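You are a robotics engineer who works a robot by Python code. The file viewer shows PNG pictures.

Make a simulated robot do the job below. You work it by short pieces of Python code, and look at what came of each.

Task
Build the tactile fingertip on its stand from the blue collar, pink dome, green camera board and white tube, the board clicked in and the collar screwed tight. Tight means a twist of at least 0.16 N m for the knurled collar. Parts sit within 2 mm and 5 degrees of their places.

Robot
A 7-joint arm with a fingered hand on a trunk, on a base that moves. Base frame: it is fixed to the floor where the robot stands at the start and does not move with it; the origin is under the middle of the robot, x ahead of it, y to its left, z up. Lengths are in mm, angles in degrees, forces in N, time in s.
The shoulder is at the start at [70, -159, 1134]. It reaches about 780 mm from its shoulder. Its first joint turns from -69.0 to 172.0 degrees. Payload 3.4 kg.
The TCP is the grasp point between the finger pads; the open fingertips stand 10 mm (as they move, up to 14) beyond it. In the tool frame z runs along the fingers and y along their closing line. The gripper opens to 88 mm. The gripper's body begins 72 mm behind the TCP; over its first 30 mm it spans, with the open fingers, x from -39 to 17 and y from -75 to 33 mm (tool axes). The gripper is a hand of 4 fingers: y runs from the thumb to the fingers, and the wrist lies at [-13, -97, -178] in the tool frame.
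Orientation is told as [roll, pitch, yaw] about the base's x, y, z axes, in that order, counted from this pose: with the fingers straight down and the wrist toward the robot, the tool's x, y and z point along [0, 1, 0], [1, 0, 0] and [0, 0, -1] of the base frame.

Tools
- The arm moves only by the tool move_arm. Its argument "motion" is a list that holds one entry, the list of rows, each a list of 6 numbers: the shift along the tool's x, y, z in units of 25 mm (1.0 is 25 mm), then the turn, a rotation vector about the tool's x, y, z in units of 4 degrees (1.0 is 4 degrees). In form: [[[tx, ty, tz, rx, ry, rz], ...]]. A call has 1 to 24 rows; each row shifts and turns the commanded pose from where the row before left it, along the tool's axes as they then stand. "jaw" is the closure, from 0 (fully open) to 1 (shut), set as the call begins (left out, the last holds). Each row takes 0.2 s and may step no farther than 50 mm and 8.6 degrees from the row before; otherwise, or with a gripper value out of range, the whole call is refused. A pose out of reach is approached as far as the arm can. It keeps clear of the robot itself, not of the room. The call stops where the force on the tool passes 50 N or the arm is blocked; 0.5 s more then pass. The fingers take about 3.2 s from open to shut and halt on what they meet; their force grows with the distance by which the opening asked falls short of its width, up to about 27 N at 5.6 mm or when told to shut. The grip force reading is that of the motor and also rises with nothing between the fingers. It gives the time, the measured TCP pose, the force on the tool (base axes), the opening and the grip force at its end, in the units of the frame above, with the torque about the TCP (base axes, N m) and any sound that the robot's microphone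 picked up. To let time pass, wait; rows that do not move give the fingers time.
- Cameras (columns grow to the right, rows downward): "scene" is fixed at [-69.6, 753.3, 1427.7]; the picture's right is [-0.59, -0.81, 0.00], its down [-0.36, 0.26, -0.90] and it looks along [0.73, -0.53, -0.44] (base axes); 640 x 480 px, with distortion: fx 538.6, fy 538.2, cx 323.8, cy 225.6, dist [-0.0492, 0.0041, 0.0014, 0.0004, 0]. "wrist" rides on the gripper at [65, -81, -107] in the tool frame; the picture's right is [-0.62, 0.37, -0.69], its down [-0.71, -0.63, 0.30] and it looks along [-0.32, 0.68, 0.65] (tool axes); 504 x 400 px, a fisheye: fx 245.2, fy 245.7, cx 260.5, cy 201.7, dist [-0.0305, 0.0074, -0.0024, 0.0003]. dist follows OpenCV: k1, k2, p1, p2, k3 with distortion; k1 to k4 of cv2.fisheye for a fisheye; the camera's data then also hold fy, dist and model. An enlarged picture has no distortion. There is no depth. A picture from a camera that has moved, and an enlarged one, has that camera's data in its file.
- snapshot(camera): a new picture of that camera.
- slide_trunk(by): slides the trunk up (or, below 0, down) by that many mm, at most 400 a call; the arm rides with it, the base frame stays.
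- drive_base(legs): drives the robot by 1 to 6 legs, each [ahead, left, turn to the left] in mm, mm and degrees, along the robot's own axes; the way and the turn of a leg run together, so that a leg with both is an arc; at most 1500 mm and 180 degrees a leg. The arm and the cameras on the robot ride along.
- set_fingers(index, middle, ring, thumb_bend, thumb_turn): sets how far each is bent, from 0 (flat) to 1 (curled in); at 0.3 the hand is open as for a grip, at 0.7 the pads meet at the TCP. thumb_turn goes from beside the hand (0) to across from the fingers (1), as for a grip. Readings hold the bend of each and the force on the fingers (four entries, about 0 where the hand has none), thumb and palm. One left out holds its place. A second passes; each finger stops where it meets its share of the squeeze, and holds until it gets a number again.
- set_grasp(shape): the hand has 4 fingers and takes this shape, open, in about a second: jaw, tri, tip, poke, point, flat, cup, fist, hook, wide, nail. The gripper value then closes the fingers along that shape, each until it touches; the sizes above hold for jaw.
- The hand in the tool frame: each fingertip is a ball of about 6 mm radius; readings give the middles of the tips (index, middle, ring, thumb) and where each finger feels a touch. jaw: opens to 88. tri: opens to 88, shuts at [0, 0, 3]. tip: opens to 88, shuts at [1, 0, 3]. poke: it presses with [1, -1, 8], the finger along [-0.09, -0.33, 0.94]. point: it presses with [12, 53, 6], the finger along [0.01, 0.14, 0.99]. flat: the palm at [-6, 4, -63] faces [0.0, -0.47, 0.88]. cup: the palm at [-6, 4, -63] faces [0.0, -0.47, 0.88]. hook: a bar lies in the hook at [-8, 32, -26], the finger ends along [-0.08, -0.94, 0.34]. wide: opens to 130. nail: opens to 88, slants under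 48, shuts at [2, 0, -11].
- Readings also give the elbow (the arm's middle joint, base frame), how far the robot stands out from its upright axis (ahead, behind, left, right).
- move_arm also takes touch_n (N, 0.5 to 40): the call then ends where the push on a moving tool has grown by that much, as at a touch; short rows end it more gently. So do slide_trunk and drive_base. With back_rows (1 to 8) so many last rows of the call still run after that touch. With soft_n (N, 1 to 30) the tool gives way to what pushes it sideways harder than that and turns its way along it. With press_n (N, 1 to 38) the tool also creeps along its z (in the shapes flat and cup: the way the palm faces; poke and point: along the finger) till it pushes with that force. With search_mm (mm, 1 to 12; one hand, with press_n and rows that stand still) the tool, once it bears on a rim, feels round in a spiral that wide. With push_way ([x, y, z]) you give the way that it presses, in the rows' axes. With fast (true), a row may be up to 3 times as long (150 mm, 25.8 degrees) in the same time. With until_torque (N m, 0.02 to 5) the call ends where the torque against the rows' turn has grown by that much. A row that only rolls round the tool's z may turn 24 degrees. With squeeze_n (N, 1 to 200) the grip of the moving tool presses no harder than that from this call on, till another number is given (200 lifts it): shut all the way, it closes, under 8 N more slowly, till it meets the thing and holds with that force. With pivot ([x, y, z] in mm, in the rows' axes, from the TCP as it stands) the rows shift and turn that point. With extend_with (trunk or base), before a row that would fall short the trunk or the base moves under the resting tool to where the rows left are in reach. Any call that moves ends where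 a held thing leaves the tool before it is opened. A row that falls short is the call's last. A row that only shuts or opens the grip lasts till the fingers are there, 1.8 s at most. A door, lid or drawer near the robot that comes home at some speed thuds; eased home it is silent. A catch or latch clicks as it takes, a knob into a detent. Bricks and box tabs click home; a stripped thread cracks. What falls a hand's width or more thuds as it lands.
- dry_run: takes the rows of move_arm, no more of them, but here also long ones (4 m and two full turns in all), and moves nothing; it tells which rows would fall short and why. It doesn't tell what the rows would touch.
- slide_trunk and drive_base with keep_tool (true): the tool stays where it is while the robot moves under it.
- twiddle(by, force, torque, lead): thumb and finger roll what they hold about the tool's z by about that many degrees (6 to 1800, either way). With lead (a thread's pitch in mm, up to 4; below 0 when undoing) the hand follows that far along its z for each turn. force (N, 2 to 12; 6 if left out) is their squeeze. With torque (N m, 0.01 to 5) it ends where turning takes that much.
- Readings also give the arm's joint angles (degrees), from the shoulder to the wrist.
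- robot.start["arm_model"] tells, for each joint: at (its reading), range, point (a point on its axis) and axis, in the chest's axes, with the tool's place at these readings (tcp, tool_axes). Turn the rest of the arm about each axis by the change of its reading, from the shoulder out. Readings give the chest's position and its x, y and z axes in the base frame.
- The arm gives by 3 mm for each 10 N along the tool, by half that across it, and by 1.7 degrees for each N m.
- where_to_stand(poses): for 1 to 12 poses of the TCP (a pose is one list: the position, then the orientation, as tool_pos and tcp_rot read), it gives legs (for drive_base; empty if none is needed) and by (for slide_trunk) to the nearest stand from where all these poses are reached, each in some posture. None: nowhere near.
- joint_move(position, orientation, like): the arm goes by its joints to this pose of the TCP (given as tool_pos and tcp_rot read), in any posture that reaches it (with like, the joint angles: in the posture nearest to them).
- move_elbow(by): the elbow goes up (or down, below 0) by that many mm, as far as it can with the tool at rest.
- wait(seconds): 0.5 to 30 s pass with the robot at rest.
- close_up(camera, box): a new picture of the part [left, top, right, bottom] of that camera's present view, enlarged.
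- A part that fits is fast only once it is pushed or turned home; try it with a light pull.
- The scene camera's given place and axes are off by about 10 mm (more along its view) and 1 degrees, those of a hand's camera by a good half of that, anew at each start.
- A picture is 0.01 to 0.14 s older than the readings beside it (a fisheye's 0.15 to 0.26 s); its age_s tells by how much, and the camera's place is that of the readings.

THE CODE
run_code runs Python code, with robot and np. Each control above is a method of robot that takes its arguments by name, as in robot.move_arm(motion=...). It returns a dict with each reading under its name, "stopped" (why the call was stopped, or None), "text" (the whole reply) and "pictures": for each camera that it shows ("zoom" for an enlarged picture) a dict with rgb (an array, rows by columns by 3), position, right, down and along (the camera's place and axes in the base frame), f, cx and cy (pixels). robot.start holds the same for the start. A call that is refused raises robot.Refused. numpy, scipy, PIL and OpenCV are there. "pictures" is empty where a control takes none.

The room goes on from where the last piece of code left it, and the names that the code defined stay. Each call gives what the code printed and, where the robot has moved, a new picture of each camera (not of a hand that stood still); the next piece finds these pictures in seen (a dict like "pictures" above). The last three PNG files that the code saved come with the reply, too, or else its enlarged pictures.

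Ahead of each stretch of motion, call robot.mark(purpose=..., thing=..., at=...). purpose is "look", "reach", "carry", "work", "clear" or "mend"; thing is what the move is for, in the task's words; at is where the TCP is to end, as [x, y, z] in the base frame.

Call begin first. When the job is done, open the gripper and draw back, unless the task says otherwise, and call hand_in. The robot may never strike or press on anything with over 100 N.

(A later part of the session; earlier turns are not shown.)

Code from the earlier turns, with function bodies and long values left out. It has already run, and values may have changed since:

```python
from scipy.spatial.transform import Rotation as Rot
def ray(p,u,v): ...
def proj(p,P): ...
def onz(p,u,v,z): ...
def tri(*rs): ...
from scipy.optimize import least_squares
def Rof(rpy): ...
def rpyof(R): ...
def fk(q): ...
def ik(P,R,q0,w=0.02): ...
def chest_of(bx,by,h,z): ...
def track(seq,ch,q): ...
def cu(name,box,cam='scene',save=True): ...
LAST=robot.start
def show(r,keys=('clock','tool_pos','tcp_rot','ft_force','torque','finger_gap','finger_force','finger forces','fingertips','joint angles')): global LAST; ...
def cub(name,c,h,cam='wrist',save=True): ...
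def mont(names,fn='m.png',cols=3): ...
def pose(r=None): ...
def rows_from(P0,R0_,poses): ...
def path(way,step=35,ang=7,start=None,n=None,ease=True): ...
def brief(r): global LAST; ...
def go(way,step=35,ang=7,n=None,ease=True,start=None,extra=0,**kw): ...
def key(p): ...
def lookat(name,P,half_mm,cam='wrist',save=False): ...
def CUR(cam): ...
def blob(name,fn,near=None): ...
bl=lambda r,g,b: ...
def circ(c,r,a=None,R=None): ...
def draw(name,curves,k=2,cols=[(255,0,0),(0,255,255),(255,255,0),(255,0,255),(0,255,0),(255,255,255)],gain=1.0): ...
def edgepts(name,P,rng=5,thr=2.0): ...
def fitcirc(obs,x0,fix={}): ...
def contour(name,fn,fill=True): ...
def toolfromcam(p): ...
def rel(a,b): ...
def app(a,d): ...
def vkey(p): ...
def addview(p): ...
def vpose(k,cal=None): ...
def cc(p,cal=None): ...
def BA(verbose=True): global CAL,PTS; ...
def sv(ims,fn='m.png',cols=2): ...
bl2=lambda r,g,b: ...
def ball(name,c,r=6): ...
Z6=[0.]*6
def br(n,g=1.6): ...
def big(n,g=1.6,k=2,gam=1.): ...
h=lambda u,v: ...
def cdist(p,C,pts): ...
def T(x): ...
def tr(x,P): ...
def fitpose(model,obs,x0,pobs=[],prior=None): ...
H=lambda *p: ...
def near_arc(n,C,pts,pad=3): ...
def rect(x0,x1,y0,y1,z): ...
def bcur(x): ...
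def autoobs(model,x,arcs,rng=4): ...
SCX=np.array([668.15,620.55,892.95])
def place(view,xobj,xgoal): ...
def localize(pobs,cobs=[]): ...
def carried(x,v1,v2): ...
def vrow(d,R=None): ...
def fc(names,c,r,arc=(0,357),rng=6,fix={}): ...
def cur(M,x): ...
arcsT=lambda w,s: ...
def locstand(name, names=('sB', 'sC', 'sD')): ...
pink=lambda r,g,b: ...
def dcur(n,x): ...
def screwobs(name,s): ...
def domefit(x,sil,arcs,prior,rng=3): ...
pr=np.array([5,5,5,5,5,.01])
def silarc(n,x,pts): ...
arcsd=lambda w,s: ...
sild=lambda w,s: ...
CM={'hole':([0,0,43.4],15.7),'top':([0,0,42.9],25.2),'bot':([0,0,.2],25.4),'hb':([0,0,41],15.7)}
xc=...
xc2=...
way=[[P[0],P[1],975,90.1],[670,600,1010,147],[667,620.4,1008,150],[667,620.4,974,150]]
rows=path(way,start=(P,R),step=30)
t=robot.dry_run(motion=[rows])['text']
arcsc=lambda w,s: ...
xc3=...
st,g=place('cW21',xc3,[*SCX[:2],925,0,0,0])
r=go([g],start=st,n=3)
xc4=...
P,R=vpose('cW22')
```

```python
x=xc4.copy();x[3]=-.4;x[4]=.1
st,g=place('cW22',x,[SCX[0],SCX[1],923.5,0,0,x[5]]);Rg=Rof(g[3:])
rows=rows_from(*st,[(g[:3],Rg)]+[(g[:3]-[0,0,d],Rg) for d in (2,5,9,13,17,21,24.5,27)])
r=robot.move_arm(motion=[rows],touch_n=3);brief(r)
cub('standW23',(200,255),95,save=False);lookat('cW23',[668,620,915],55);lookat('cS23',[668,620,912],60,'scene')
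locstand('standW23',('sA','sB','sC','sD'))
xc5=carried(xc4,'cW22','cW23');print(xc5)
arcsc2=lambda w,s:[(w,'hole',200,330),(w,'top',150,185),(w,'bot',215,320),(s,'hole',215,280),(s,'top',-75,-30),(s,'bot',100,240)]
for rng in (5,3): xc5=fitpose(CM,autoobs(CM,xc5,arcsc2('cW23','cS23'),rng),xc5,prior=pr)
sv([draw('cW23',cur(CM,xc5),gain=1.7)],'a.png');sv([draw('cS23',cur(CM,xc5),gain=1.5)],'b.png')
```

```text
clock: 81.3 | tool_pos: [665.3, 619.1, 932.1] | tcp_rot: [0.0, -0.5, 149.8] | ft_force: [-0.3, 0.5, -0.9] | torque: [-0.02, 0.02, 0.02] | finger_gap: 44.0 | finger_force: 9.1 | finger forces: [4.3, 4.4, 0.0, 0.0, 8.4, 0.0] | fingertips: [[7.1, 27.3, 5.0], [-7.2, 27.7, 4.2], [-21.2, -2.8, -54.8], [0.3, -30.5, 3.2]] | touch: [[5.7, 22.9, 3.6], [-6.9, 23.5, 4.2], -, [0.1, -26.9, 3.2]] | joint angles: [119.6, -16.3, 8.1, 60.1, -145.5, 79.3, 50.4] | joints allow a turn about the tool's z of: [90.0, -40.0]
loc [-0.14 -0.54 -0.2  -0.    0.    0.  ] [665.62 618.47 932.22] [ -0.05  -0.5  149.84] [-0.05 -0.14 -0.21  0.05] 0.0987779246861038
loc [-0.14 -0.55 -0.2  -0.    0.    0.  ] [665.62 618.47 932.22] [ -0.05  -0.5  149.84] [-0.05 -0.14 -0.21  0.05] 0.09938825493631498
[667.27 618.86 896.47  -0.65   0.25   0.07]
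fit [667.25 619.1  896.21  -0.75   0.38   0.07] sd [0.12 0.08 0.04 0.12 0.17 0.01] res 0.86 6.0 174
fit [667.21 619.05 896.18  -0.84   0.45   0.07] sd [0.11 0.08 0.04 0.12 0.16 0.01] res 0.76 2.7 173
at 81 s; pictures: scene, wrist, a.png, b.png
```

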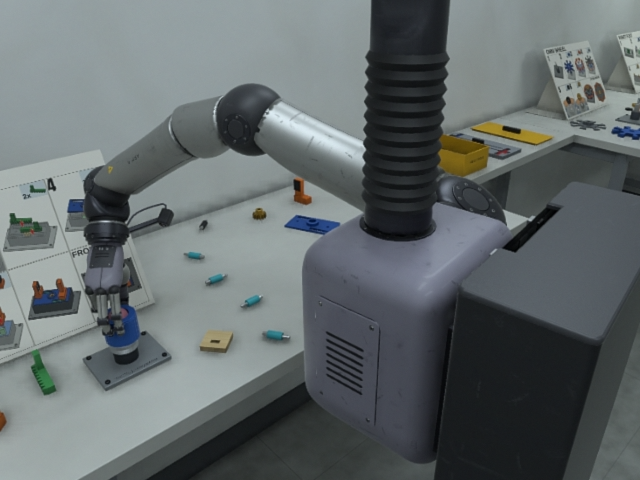

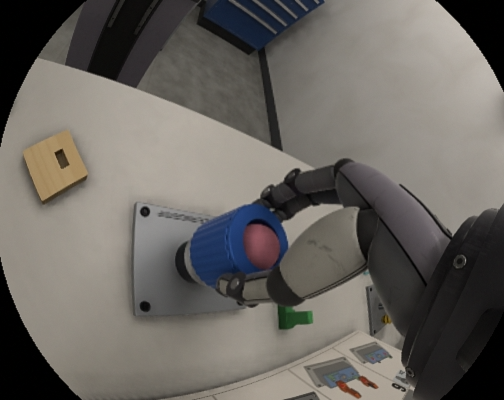

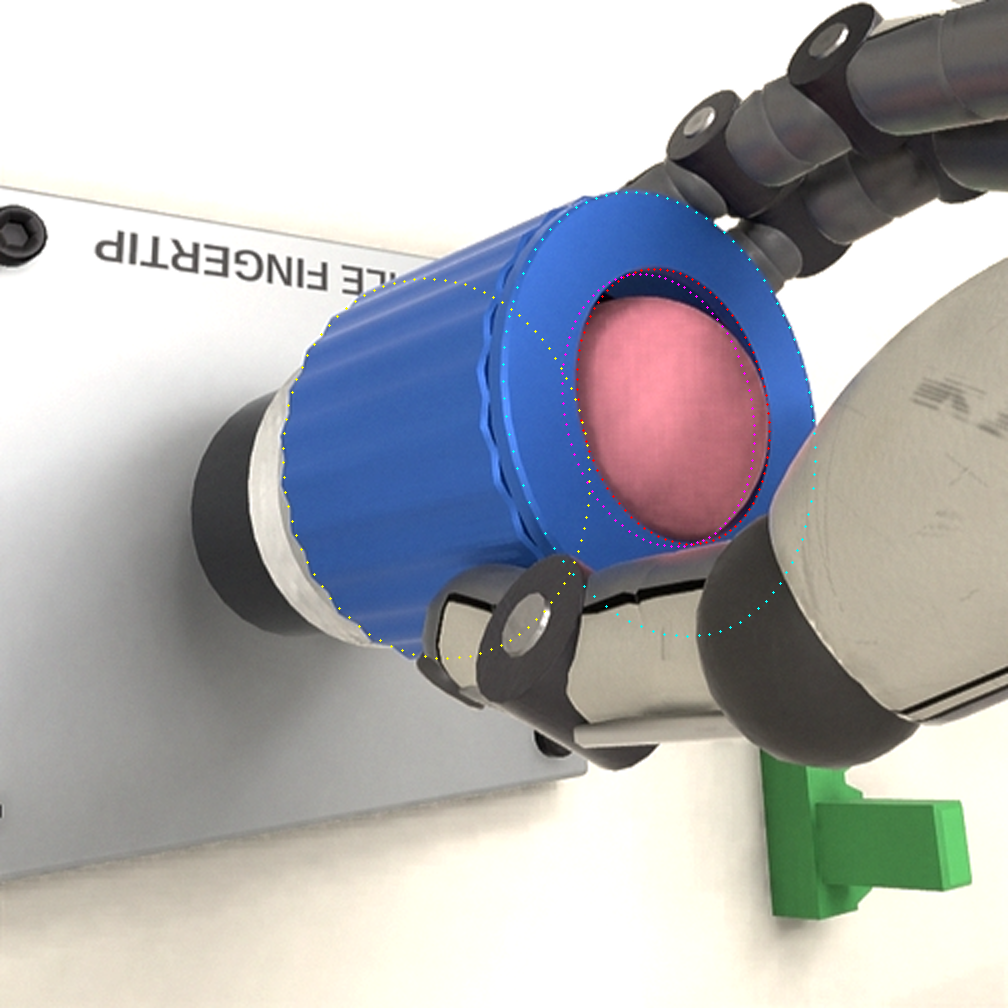

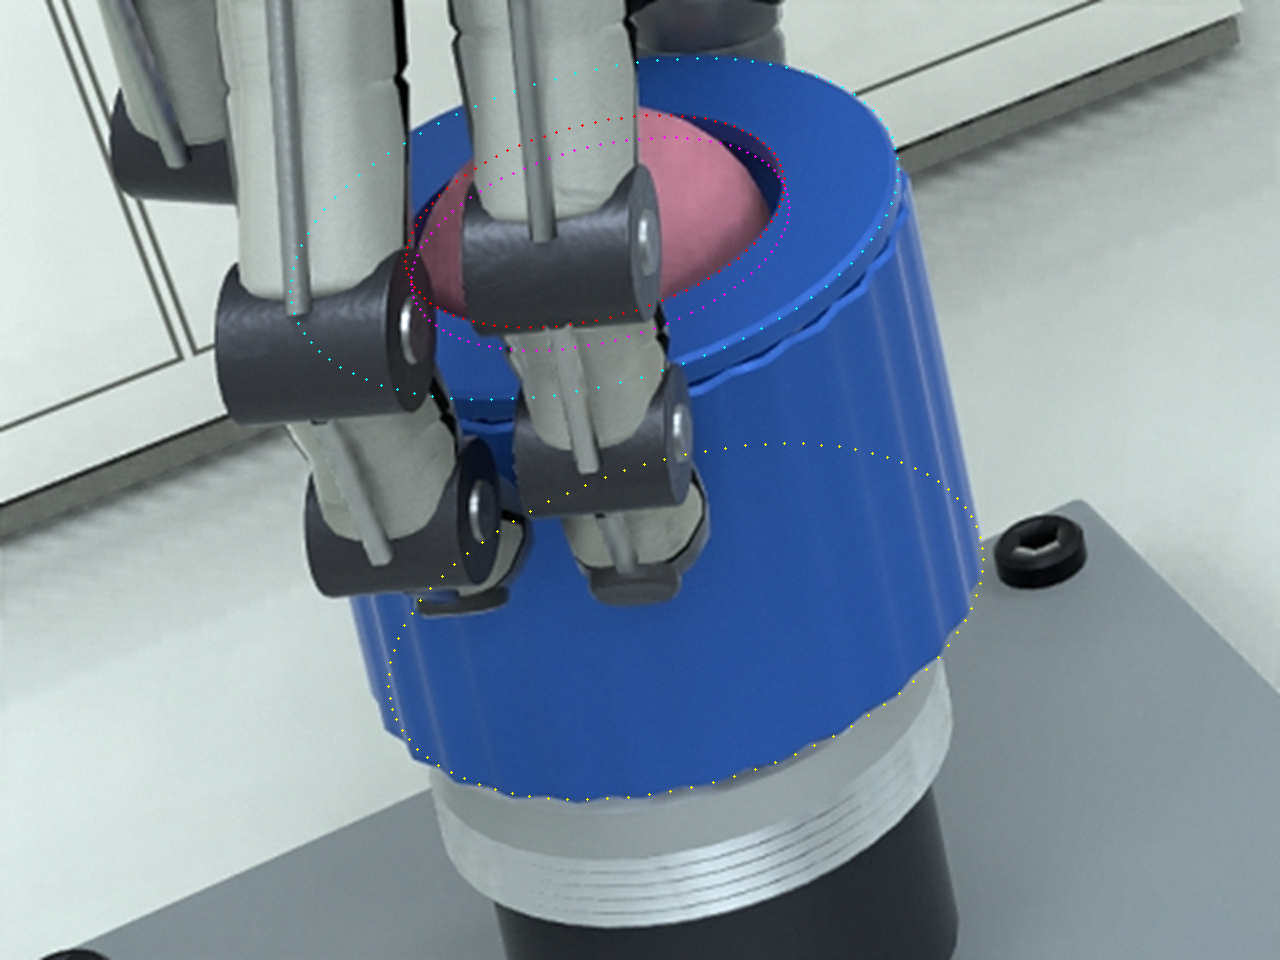

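```python
x=xc5.copy();x[3]=-.6;x[4]=.3
st,g=place('cW23',x,[SCX[0]-.1,SCX[1]-.15,895.5,0,0,x[5]]);Rg=Rof(g[3:])
rows=rows_from(*st,[(g[:3],Rg)]+[(g[:3]-[0,0,d],Rg) for d in np.arange(1,15.1,1.4)])
r=robot.move_arm(motion=[rows],touch_n=3);brief(r)
cub('standW24',(200,255),95,save=False);lookat('cW24',[668,620,910],55);lookat('cS24',[668,620,908],60,'scene')
locstand('standW24',('sA','sB','sC','sD'))
xc6=carried(xc5,'cW23','cW24');print(xc6)
for rng in (5,3): xc6=fitpose(CM,autoobs(CM,xc6,arcsc2('cW24','cS24'),rng),xc6,prior=pr)
P,R=vpose('cW24');print(R.T@(xc6[:3]-P),R.T@([*SCX[:2],P[2]]-P))
sv([draw('cW24',cur(CM,xc6),gain=1.7)],'a.png');sv([draw('cS24',cur(CM,xc6),gain=1.5)],'b.png')
```

```text
clock: 84.0 | tool_pos: [665.8, 622.2, 922.1] | tcp_rot: [-0.7, -0.5, 149.7] | ft_force: [0.3, -1.0, 0.5] | torque: [-0.02, 0.01, -0.07] | finger_gap: 44.0 | finger_force: 9.2 | finger forces: [4.0, 4.5, 0.0, 0.0, 9.5, 0.0] | fingertips: [[7.6, 26.8, 2.7], [-7.2, 27.7, 4.2], [-21.2, -2.8, -54.8], [1.8, -30.6, 3.3]] | touch: [[7.1, 23.3, 3.0], [-6.7, 22.4, 4.0], -, [-0.3, -27.3, 3.2]] | joint angles: [118.3, -15.3, 9.5, 60.1, -147.0, 77.4, 50.1] | joints allow a turn about the tool's z of: [90.0, -40.0] | stopped in row 11: the force on the tool changed by as much as was asked; the commanded pose now lies on the row's line, as far along as the tool got
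loc [ 0.16 -1.49 -0.39 -0.   -0.    0.  ] [666.75 620.18 921.74] [ -0.83  -0.44 149.76] [ 0.03 -0.07 -0.5   0.1 ] 0.08846273088440171
loc [ 0.16 -1.5  -0.38 -0.   -0.    0.  ] [666.75 620.18 921.74] [ -0.83  -0.44 149.76] [ 0.03 -0.07 -0.5   0.1 ] 0.0866221638074478
[668.62 621.15 885.73  -0.2    0.    -0.02]
fit [668.26 620.22 885.99  -0.51   0.35  -0.02] sd [0.12 0.09 0.05 0.12 0.17 0.01] res 0.7 3.8 151
fit [668.23 620.03 886.09  -0.62   0.3   -0.02] sd [0.11 0.08 0.04 0.11 0.16 0.01] res 0.59 3.0 163
[-0.1  -1.63 35.65] [-1.03 -1.02  0.01]
at 84 s; pictures: scene, wrist, a.png, b.png
```

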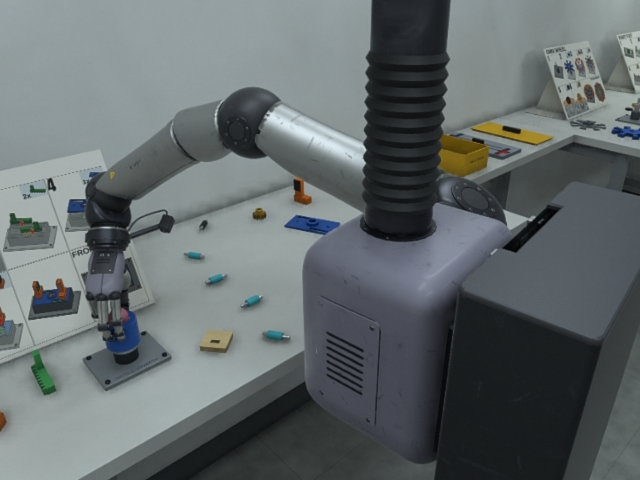

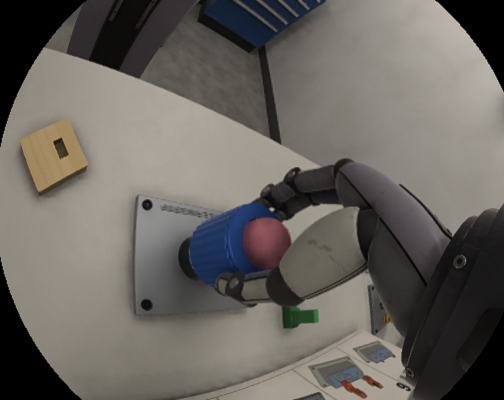

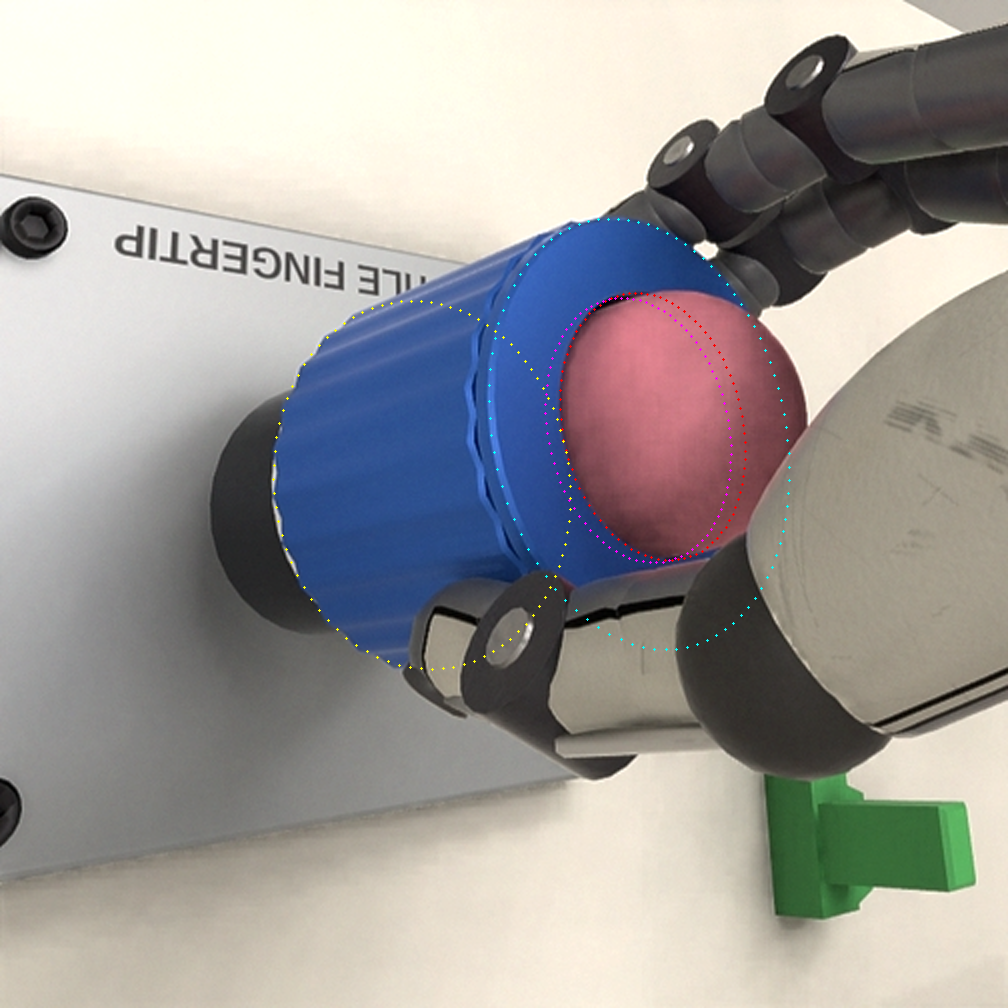

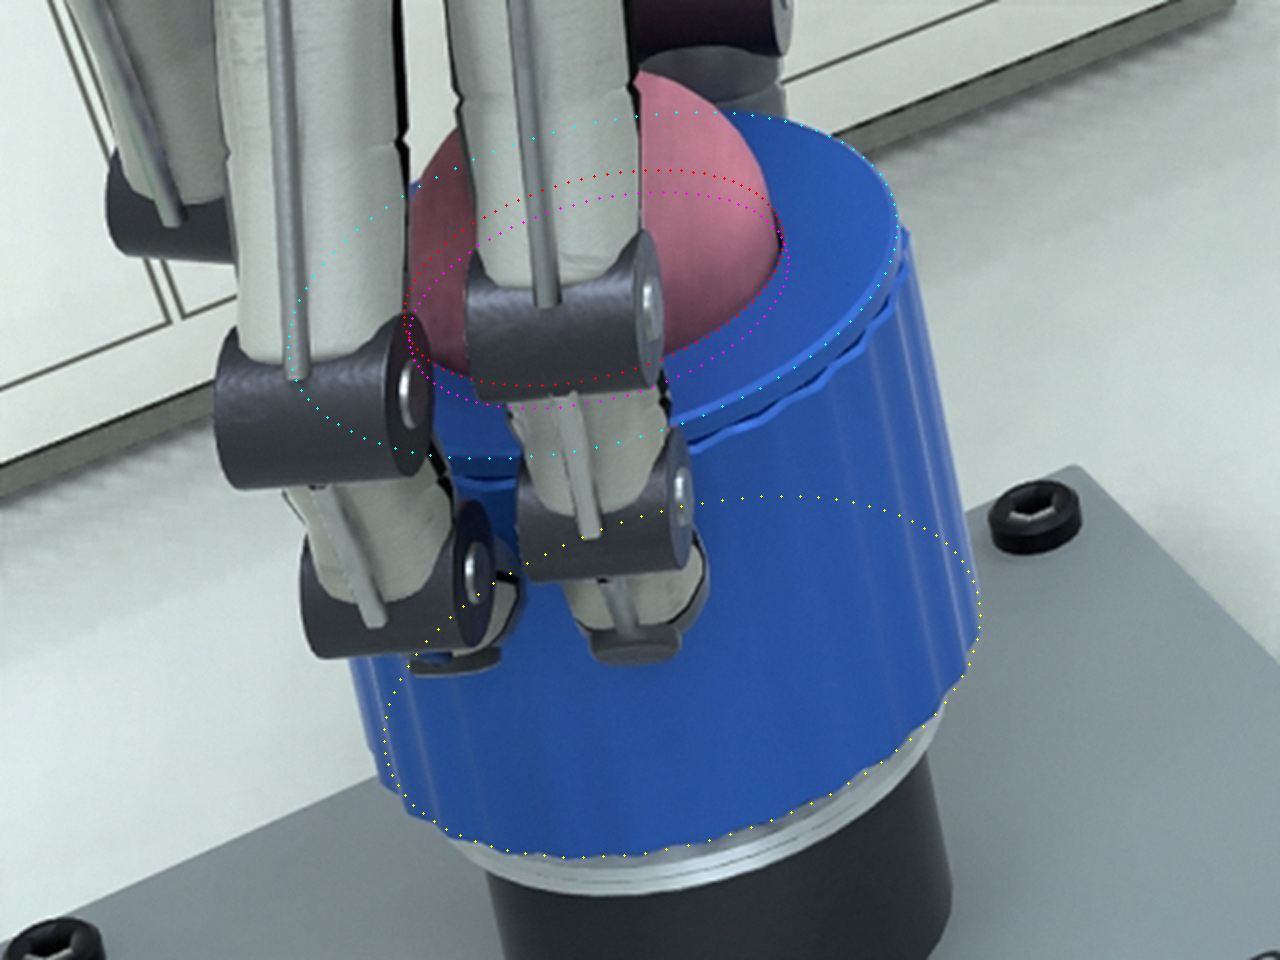

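```python
robot.mark(purpose='work',thing='blue collar',at=[668,621,918])
def turnrows(st,deg,n,dz=0,c=None):
    P,R=st;c=np.r_[SCX[:2],P[2]] if c is None else c
    v=np.ones(n)
    if n>=5: v[0]=v[-1]=.55
    t=np.cumsum(v)/v.sum();ps=[]
    for a in t:
        D=Rot.from_euler('z',-deg*a,degrees=True).as_matrix();ps.append((c+D@(P-c)+[0,0,dz*a],D@R))
    return rows_from(P,R,ps),ps[-1]
st=(vpose('cW24')[0],Rof([-.7,-.5,149.76]))
rows,ST=turnrows(st,75,11)
r=robot.move_arm(motion=[rows],press_n=2.5,until_torque=0.2);brief(r)
def collar_now(tag,x0):
    cub('standW'+tag,(200,255),95,save=False);lookat('cW'+tag,[668,620,910],55);lookat('cS'+tag,[668,620,908],60,'scene')
    n='cS'+tag;x=x0.copy()
    for rng in (8,4): x=fitpose(CM,autoobs(CM,x,[(n,'bot',100,240)],rng),x,prior=np.array([.001,1,3,.001,.001,.001]))
    try: locstand('standW'+tag,('sA','sB','sC','sD'))
    except Exception as e: print('noloc',e)
    P,R=vpose('cW'+tag);print('axis in tool',R.T@([*SCX[:2],P[2]]-P),'tcp over bottom',P[2]-x[2])
    sv([draw('cW'+tag,cur(CM,x),gain=1.7)],'a.png');sv([draw(n,cur(CM,x),gain=1.5)],'b.png');return x
xq=collar_now('25',np.array([*SCX[:2],885.5,0,0,0]))
```

```text
clock: 86.8 | tool_pos: [667.4, 623.1, 921.4] | tcp_rot: [-0.5, -0.9, 74.9] | ft_force: [1.2, -1.1, 0.8] | torque: [0.03, 0.0, 0.01] | finger_gap: 43.6 | finger_force: 9.4 | finger forces: [4.0, 4.5, 0.0, 0.1, 8.7, 0.0] | fingertips: [[7.6, 26.8, 2.7], [-7.2, 27.7, 4.2], [-21.2, -2.8, -54.8], [-0.2, -31.3, 2.4]] | touch: [[7.0, 22.5, 3.0], [-6.9, 23.4, 3.9], -, [0.1, -27.1, 2.5]] | joint angles: [138.9, -12.7, 14.8, 101.4, -102.0, 23.1, 68.8] | joints allow a turn about the tool's z of: [10.0, -110.0]
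fit [668.15 620.6  885.72  -0.    -0.     0.  ] sd [0.   0.09 0.08 0.   0.   0.  ] res 1.49 8.0 52
fit [668.15 620.65 885.95  -0.    -0.     0.  ] sd [0.   0.08 0.06 0.   0.   0.  ] res 0.71 4.3 42
loc [-0.05 -0.35  0.28 -0.01 -0.01  0.04] [667.4  621.87 921.33] [-0.52 -0.79 74.95] [ 0.86 -1.29  0.22  2.21 -2.07 -0.32] 0.3927770501468465
loc [-0.05 -0.35  0.28 -0.01 -0.01  0.04] [667.4  621.87 921.33] [-0.52 -0.79 74.95] [ 0.86 -1.29  0.22  2.21 -2.07 -0.32] 0.39402857503254185
axis in tool [-1.07 -1.08 -0.01] tcp over bottom 35.38560147730391
at 87 s; pictures: scene, wrist, a.png, b.png
```

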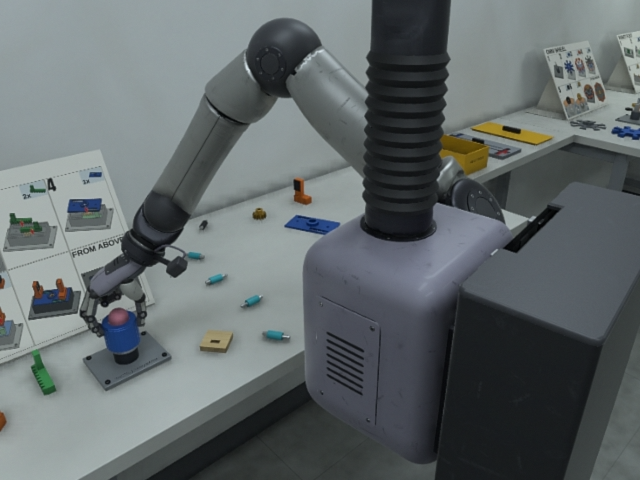

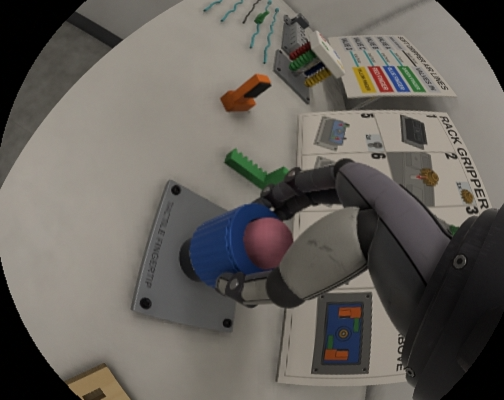

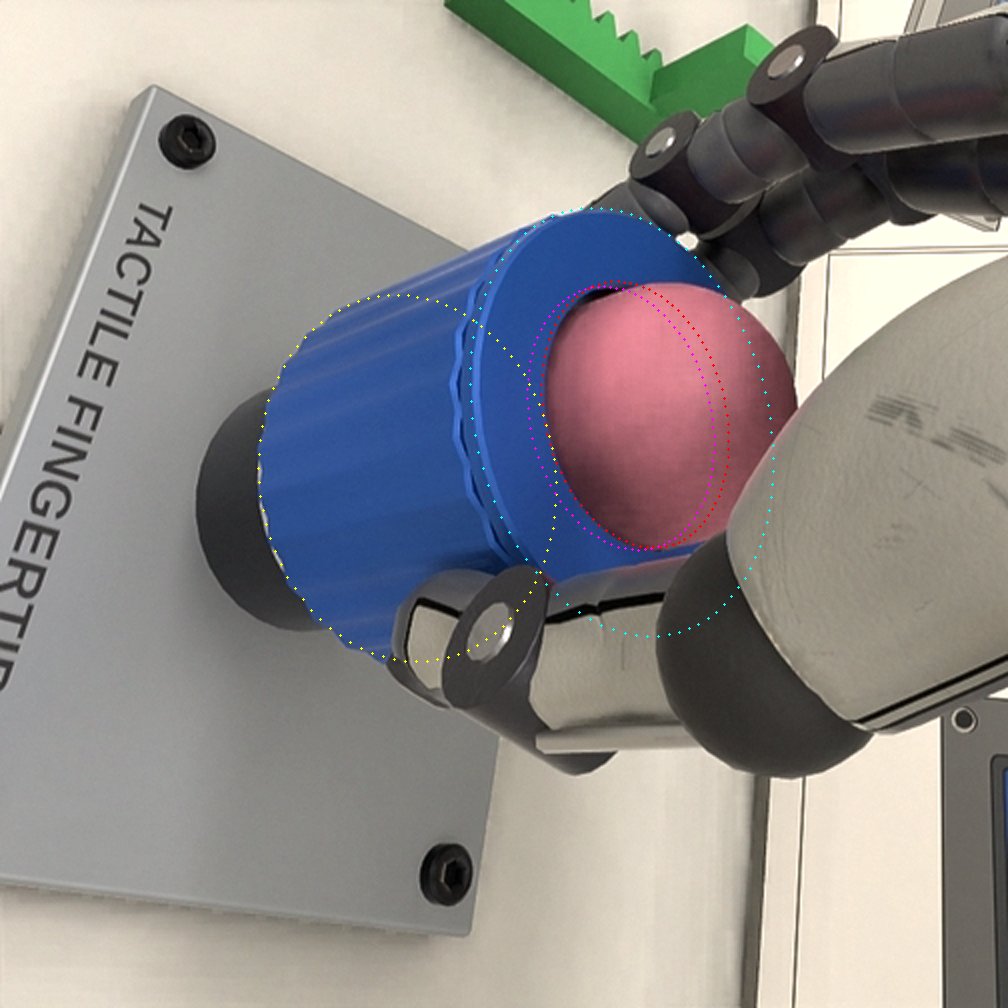

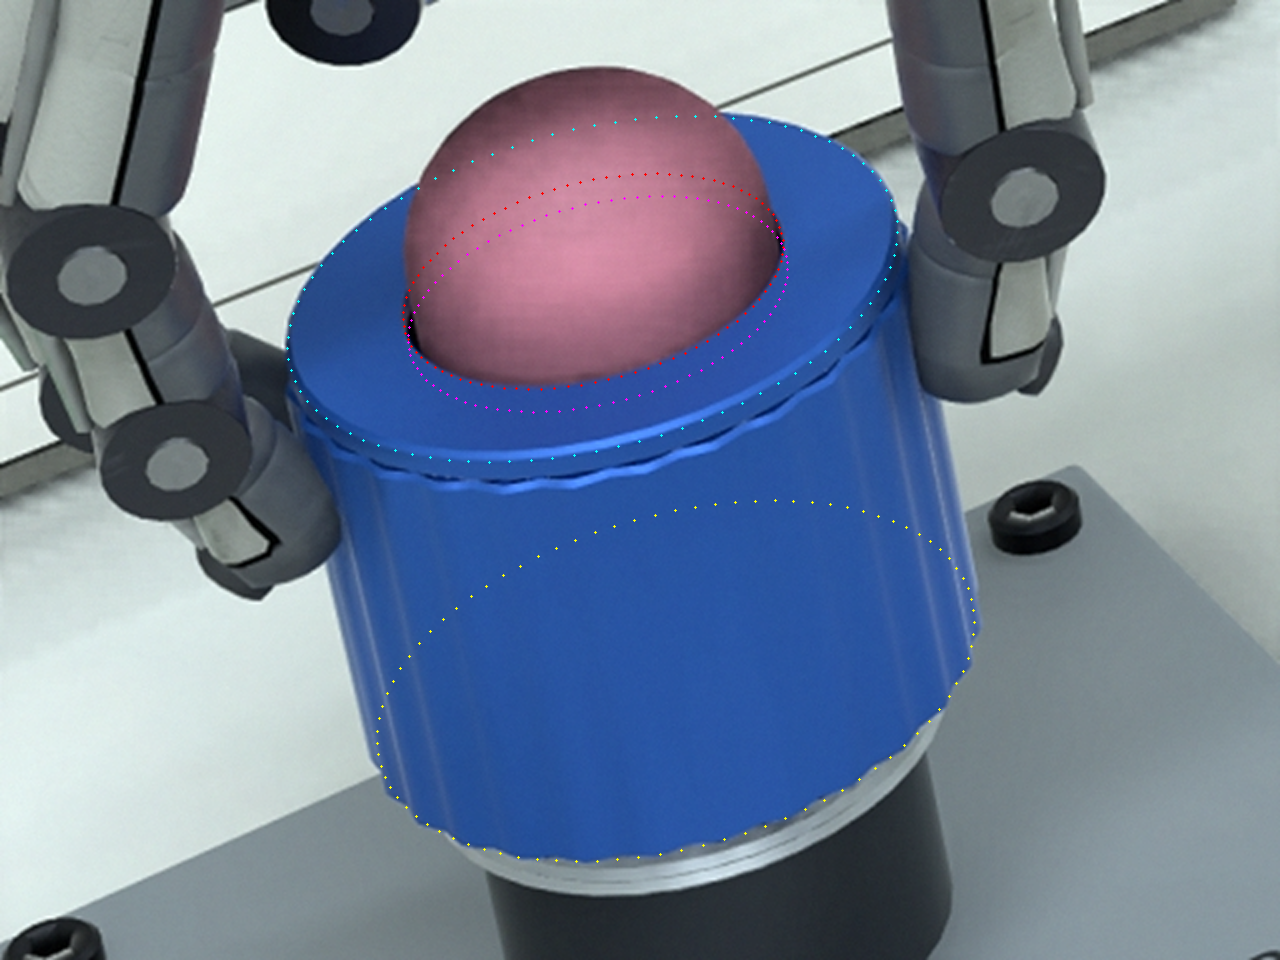

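```python
rows,ST2=turnrows(ST,105,14)
t=robot.dry_run(motion=[rows])['text'];print(t);assert t.startswith('every')
r=robot.move_arm(motion=[rows],press_n=3,until_torque=0.2);brief(r)
ST=ST2
xq=collar_now('26',np.array([*SCX[:2],885.3,0,0,0]))
```

```text
every row is in reach
fingertips at the last pose, as now bent (base frame): [[696.0, 615.0, 918.0], [688.0, 602.0, 917.0], [655.0, 605.0, 976.0], [642.0, 637.0, 919.0]]
clock: 88.6 | tool_pos: [667.8, 623.1, 921.2] | tcp_rot: [-0.4, -0.6, 48.2] | ft_force: [1.6, -0.3, 2.2] | torque: [-0.01, -0.02, 0.06] | finger_gap: 43.7 | finger_force: 8.7 | finger forces: [4.3, 5.2, 0.0, 0.0, 8.4, 0.0] | fingertips: [[7.6, 26.8, 2.7], [-7.2, 27.7, 4.2], [-21.2, -2.8, -54.8], [-0.1, -31.1, 2.0]] | touch: [[6.4, 22.5, 3.1], [-7.0, 23.6, 3.6], -, [0.3, -27.2, 2.4]] | joint angles: [143.6, -17.2, 19.0, 107.6, -50.5, 7.5, 45.1] | out of reach, approached as far as the arm can: row 4 (row 4: the arm would meet the robot's body; short by 0.0 mm and 2.0 degrees) | joints allow a turn about the tool's z of: [0.0, -20.0]
fit [668.15 620.56 885.63   0.    -0.    -0.  ] sd [0.   0.08 0.07 0.   0.   0.  ] res 1.27 7.6 51
fit [668.15 620.61 885.8    0.    -0.    -0.  ] sd [0.   0.07 0.06 0.   0.   0.  ] res 0.65 4.0 44
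loc [-0.12 -0.52 -0.05 -0.01  0.    0.01] [667.4  622.04 921.27] [-0.41 -0.6  48.25] [-0.23  0.28  0.65  0.14 -0.53 -0.13] 0.16161455360314203
loc [-0.12 -0.52 -0.05 -0.01  0.    0.01] [667.4  622.03 921.28] [-0.41 -0.6  48.25] [-0.23  0.28  0.65  0.14 -0.53 -0.13] 0.16188907514218626
axis in tool [-1.55 -0.61  0.  ] tcp over bottom 35.48005903946466
at 89 s; pictures: scene, wrist, a.png, b.png
```

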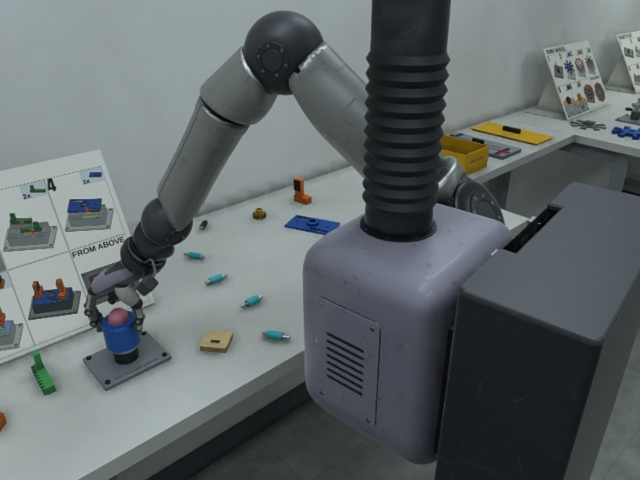

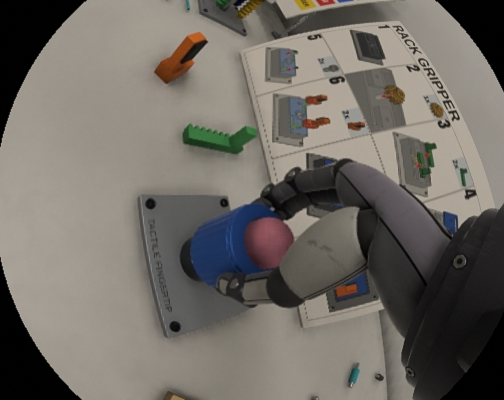

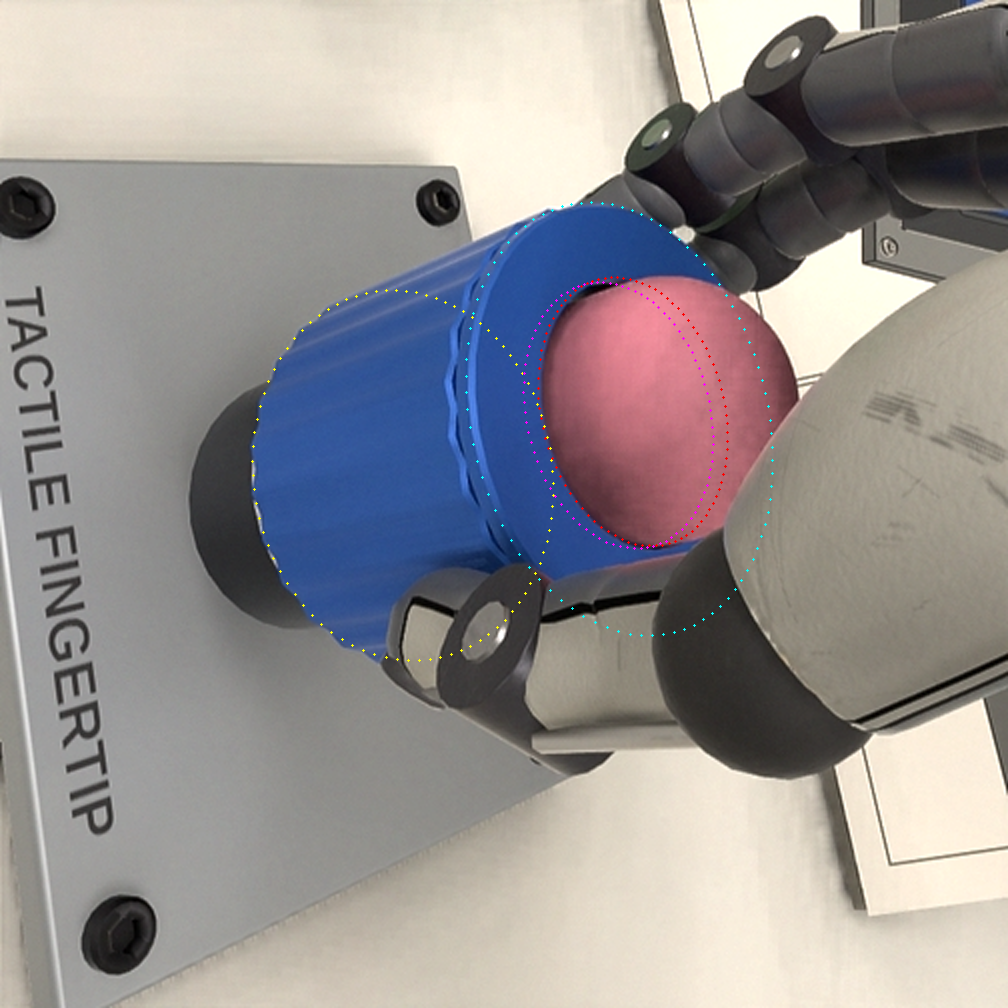

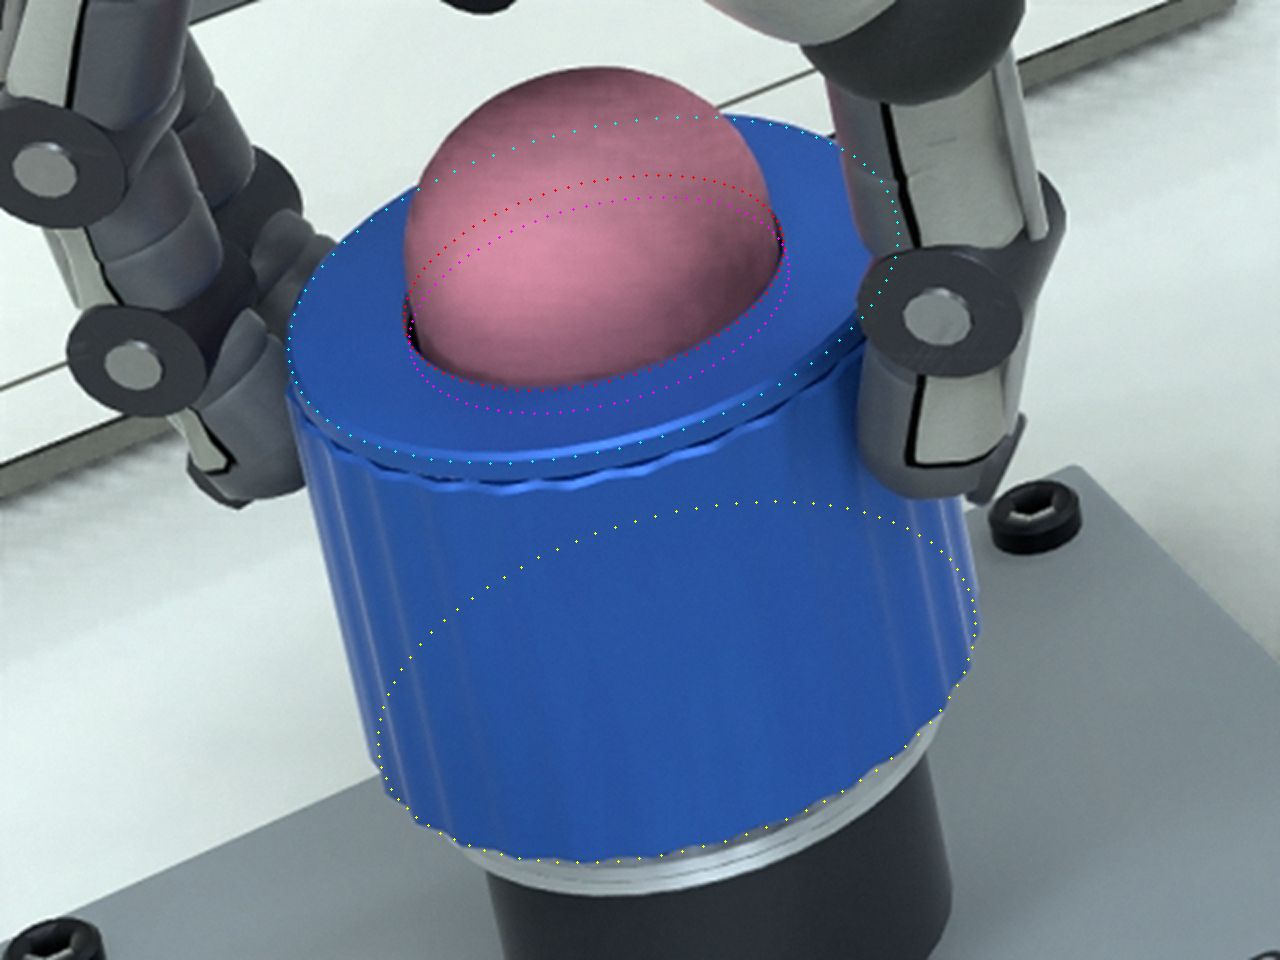

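```python
print(LAST['elbow'],LAST['chest position'])
c=np.array(LAST['chest position']);Rc=np.array(LAST['chest axes']).T
def swv(q):
    pts=fk(q)[2];s,e,w=pts[1],pts[3],pts[5];n=(w-s)/np.linalg.norm(w-s)
    up=np.array([0,0,1.])-n*n[2];up/=np.linalg.norm(up);rt=np.cross(n,up);d=e-s
    return np.degrees(np.arctan2(d@rt,d@up))
def iks(P,R,sw,q0):
    def f(q):
        p,r,_=fk(q);return np.r_[p-Rc.T@(P-c),200*Rot.from_matrix(r@(Rc.T@R).T).as_rotvec(),swv(q)-sw,.005*(q-q0)]
    s=least_squares(f,q0,max_nfev=40);return s.x
q=np.array(LAST['joint angles']);s0=swv(q);print('swivel',s0);Pt=np.array([667.4,622,921.])
for sw in np.arange(s0,75,4):
    q=iks(Pt,Rof([0,0,48]),sw,q);print(round(sw),q.round(0),(c+Rc@fk(q)[2][3]).round(0))
    if abs(sw-52)<2: q52=q.copy();s52=sw
for ys in (np.arange(48,190,15),np.arange(48,-70,-15)):
    q=q52.copy()
    for y in ys:
        q=iks(Pt,Rof([0,0,y]),s52,q);print(y,q.round(0),(c+Rc@fk(q)[2][3]).round(0))
```

```text
[467.0, 431.3, 1330.1] [208.5, 428.0, 1131.3]
swivel -1.9314073686504767
-2 [143. -17.  18. 107. -59.   7.  53.] [ 467.  429. 1328.]
2 [142. -14.  20. 107. -43.   5.  35.] [ 476.  418. 1328.]
6 [141. -11.  22. 107.  -5.   4.  -5.] [ 486.  407. 1327.]
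10 [140.  -8.  25. 107.  37.   4. -50.] [ 495.  395. 1325.]
14 [138.  -5.  27. 107.  57.   7. -72.] [ 504.  384. 1322.]
18 [137.  -2.  29. 107.  65.  10. -83.] [ 513.  373. 1318.]
22 [135.   1.  31. 107.  69.  12. -90.] [ 522.  362. 1313.]
26 [133.   4.  34. 107.  71.  15. -94.] [ 530.  351. 1307.]
30 [131.   6.  36. 107.  72.  18. -98.] [ 538.  341. 1300.]
34 [ 129.    9.   39.  107.   72.   21. -101.] [ 545.  330. 1292.]
38 [ 127.   12.   41.  107.   72.   24. -103.] [ 553.  321. 1283.]
42 [ 125.   14.   44.  107.   71.   27. -105.] [ 559.  311. 1273.]
46 [ 123.   16.   47.  107.   71.   30. -107.] [ 565.  303. 1263.]
50 [ 120.   18.   50.  107.   70.   33. -109.] [ 571.  295. 1252.]
54 [ 117.   20.   53.  107.   69.   36. -111.] [ 576.  287. 1240.]
58 [ 114.   22.   57.  107.   68.   39. -113.] [ 581.  280. 1228.]
62 [ 111.   24.   60.  107.   67.   42. -115.] [ 585.  273. 1215.]
66 [ 108.   26.   64.  107.   66.   45. -117.] [ 588.  268. 1202.]
70 [ 105.   27.   67.  107.   65.   48. -119.] [ 590.  263. 1188.]
74 [ 101.   28.   71.  107.   63.   51. -121.] [ 592.  258. 1174.]
48 [ 120.   18.   50.  107.   70.   33. -109.] [ 571.  295. 1252.]
63 [ 120.   20.   49.  104.   86.   24. -139.] [ 572.  285. 1249.]
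78 [ 118.   21.   48.   99.  118.   21. -184.] [ 575.  284. 1243.]
93 [ 117.   20.   48.   93.  146.   28. -224.] [ 578.  289. 1236.]
108 [ 114.   17.   49.   85.  159.   39. -248.] [ 582.  302. 1226.]
123 [ 111.   14.   50.   76.  163.   52. -264.] [ 585.  320. 1214.]
138 [ 108.    9.   51.   66.  164.   65. -276.] [ 585.  344. 1200.]
153 [ 105.    4.   51.   56.  163.   78. -288.] [ 582.  372. 1185.]
168 [ 101.   -3.   52.   44.  160.   91. -300.] [ 575.  402. 1168.]
183 [  97.  -10.   52.   32.  155.  102. -313.] [ 561.  433. 1149.]
48 [ 120.   18.   50.  107.   70.   33. -109.] [ 571.  295. 1252.]
33 [120.  15.  52. 108.  66.  45. -91.] [ 570.  310. 1253.]
18 [119.  12.  54. 106.  68.  56. -78.] [ 569.  329. 1251.]
3 [118.   7.  56. 103.  73.  65. -67.] [ 567.  351. 1247.]
-12 [116.   3.  57.  97.  79.  74. -58.] [ 564.  373. 1241.]
-27 [114.  -1.  58.  90.  86.  82. -50.] [ 560.  394. 1232.]
-42 [112.  -5.  58.  82.  93.  89. -42.] [ 556.  413. 1222.]
-57 [110.  -9.  58.  73. 100.  95. -35.] [ 551.  430. 1209.]
at 89 s; pictures: none, as the robot has not moved
```

```python
qn=np.array(LAST['joint angles']);pm,Rm,_=fk(qn);Pm=c+Rc@pm;Rm=Rc@Rm
for dy in (0,4,6,8,10,12,15):
    R=Rot.from_euler('z',dy,degrees=True).as_matrix()@Rm;q=qn.copy();js=[]
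    for sw in np.arange(s0,30,1.):
        q=iks(Pm,R,sw,q);js.append(q[4:].copy())
    js=np.array(js);i=np.argmin(abs(js[:,1]));print(dy,js[0],js[i],i,js[-1])
```

```text
0 [-50.55   7.49  45.15] [  1.56   4.51 -12.1 ] 8 [ 68.45  18.25 -93.9 ]
4 [-64.92   9.72  55.44] [  2.24   3.54 -19.4 ] 12 [ 70.47  15.14 -99.86]
6 [-70.28  10.94  58.77] [  3.96   2.91 -24.4 ] 14 [  72.27   13.6  -103.61]
8 [-74.84  12.2   61.31] [  8.03   2.19 -31.72] 16 [  74.85   12.1  -108.11]
10 [-78.8   13.49  63.27] [-13.06   1.37 -13.23] 17 [  78.49   10.65 -113.67]
12 [-82.31  14.81  64.78] [-26.82   0.45  -2.61] 19 [  83.63    9.28 -120.71]
15 [-86.93  16.81  66.44] [-196.87    1.15  162.62] 22 [-264.55    7.51  224.66]
at 89 s; pictures: none, as the robot has not moved
```

```python
r=robot.move_arm(motion=[[Z6]],jaw=0.3);brief(r)
st=vpose('cW26')
AXT=np.array([-.3,-1.3,0])
def tcp_at(yaw,z): return np.r_[(np.r_[SCX[:2],z]-Rof([0,0,yaw])@AXT),yaw]
r=go([tcp_at(61,921.3)],start=st,n=2)
def crossing():
    qn=np.array(LAST['joint angles']);pm,Rm,_=fk(qn);Pm=c+Rc@pm;Rm=Rc@Rm
    for dy in (-4,-2,0,2,4):
        R=Rot.from_euler('z',dy,degrees=True).as_matrix()@Rm;q=qn.copy();js=[]
        for sw in np.arange(swv(qn),34,1.):
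            q=iks(Pm,R,sw,q);js.append(q[4:].copy())
        js=np.array(js);i=np.argmin(abs(js[:,1]));print(dy,js[0],js[i],i,js[-1])
crossing();print(LAST['elbow'])
```

```text
clock: 90.0 | tool_pos: [666.2, 623.1, 920.1] | tcp_rot: [-0.4, -0.6, 48.1] | ft_force: [-0.1, -0.3, -0.6] | mean force: [0.52, -0.03, 0.73] | torque: [0.02, 0.01, -0.02] | finger_gap: 60.8 | finger_force: 0.1 | finger forces: [0.0, 0.1, 0.1, 0.0, 0.0, 0.0] | fingertips: [[7.5, 37.2, 3.3], [-6.5, 36.8, 3.4], [-21.2, -5.7, -46.5], [0.1, -37.9, 1.8]] | joint angles: [143.6, -17.3, 18.9, 107.6, -50.4, 7.6, 45.2] | joints allow a turn about the tool's z of: [0.0, -20.0]
clock: 91.1 | tool_pos: [668.0, 622.8, 920.4] | tcp_rot: [-0.2, 0.1, 60.9] | ft_force: [0.0, 0.0, -0.3] | torque: [-0.03, 0.02, -0.04] | finger_gap: 60.9 | finger_force: 0.0 | finger forces: [0.0, 0.0, 0.1, 0.0, 0.0, 0.0] | fingertips: [[7.5, 37.2, 3.3], [-6.5, 36.8, 3.4], [-21.2, -5.7, -46.5], [0.1, -37.9, 1.8]] | joint angles: [135.1, 0.5, 28.1, 104.8, -66.3, -2.0, 34.7] | joints allow a turn about the tool's z of: [10.0, -130.0]
-4 [-103.7    -4.53   75.96] [-103.7    -4.53   75.96] 0 [-99.73 -15.29  63.09]
-2 [-92.9   -3.1   63.22] [-92.9   -3.1   63.22] 0 [-96.06 -13.98  57.53]
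0 [-66.1   -2.01  34.5 ] [-66.1   -2.01  34.5 ] 0 [-91.4  -12.77  51.02]
2 [-19.27  -1.95 -14.26] [-19.27  -1.95 -14.26] 0 [-85.6  -11.71  43.37]
4 [ 10.68  -2.99 -46.11] [ -3.58  -2.94 -32.43] 1 [-78.5  -10.83  34.44]
[525.5, 359.1, 1314.3]
at 91 s; pictures: scene, wrist
```

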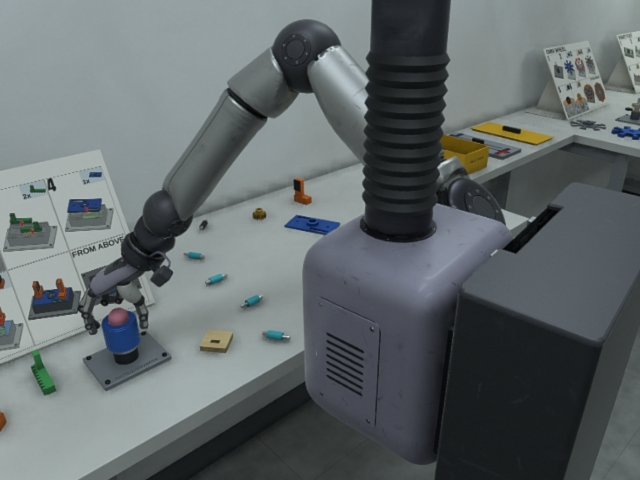

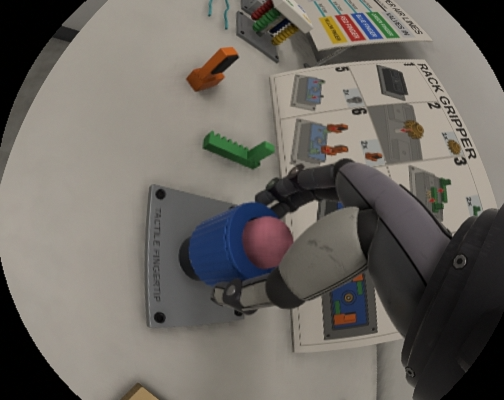

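```python
r=robot.move_elbow(by=-65);brief(r);print(r['elbow'])
assert r['joint angles'][5]<-10
st=(tcp_at(61,921.3)[:3],Rof([0,0,61]))
rows,ST=turnrows(st,-94,8)
t=robot.dry_run(motion=[rows])['text'];print(t,np.round(rows[3],3));assert t.startswith('every')
try:
    r=robot.move_arm(motion=[rows])
except robot.Refused as e:
    print('refused',e)
    v=np.array([.55,1,1,1,1,1,1,.55]);v=v/v.sum()*-94/4
    r=robot.move_arm(motion=[[[0,0,0,0,0,float(a)] for a in v]],pivot=[float(a) for a in AXT])
brief(r);print(r['elbow'])
xq=collar_now('27',np.array([*SCX[:2],885.6,0,0,0]))
```

```text
clock: 92.6 | tool_pos: [668.4, 620.9, 920.6] | tcp_rot: [-0.1, 0.1, 60.8] | ft_force: [-0.5, -0.1, -0.3] | torque: [-0.01, -0.06, 0.0] | finger_gap: 60.9 | finger_force: 0.2 | finger forces: [0.0, 0.0, 0.1, 0.0, 0.0, 0.0] | fingertips: [[7.5, 37.2, 3.3], [-6.5, 36.8, 3.4], [-21.2, -5.7, -46.5], [0.1, -37.9, 1.8]] | joint angles: [119.6, 19.9, 49.2, 104.9, -98.5, -25.6, 47.5]
[574.4, 284.6, 1248.3]
every row is in reach
fingertips at the last pose, as now bent (base frame): [[629.0, 630.0, 917.0], [636.0, 644.0, 916.0], [680.0, 638.0, 967.0], [701.0, 605.0, 918.0]] [ 0.01 -0.    0.    0.    0.   -3.31]
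clock: 94.7 | tool_pos: [666.2, 621.8, 920.5] | tcp_rot: [-0.1, -0.2, 154.6] | ft_force: [-0.4, -0.2, 0.6] | torque: [-0.01, -0.02, -0.01] | finger_gap: 60.9 | finger_force: 0.0 | finger forces: [0.1, 0.0, 0.0, 0.0, 0.0, 0.0] | fingertips: [[7.5, 37.2, 3.3], [-6.5, 36.8, 3.4], [-21.2, -5.7, -46.5], [0.1, -37.9, 1.8]] | joint angles: [90.6, 9.2, 81.1, 55.4, -47.3, -86.6, -97.0] | joints allow a turn about the tool's z of: [80.0, -40.0]
[596.1, 351.4, 1131.8]
fit [668.15 620.55 885.68   0.    -0.    -0.  ] sd [0.   0.08 0.06 0.   0.   0.  ] res 1.23 7.8 53
fit [668.15 620.6  885.83   0.    -0.    -0.  ] sd [0.   0.07 0.06 0.   0.   0.  ] res 0.66 3.7 43
loc [ 0.53 -0.3  -0.41 -0.   -0.   -0.01] [667.18 621.1  920.5 ] [ -0.11  -0.2  154.63] [-0.81 -0.2   0.55  0.51] 0.4453293992273072
loc [ 0.53 -0.31 -0.41 -0.   -0.   -0.01] [667.18 621.09 920.5 ] [ -0.11  -0.2  154.63] [-0.81 -0.2   0.55  0.51] 0.4466526404000518
axis in tool [ 0.08 -1.11 -0.  ] tcp over bottom 34.6769319462511
at 95 s; pictures: scene, wrist, a.png, b.png
```

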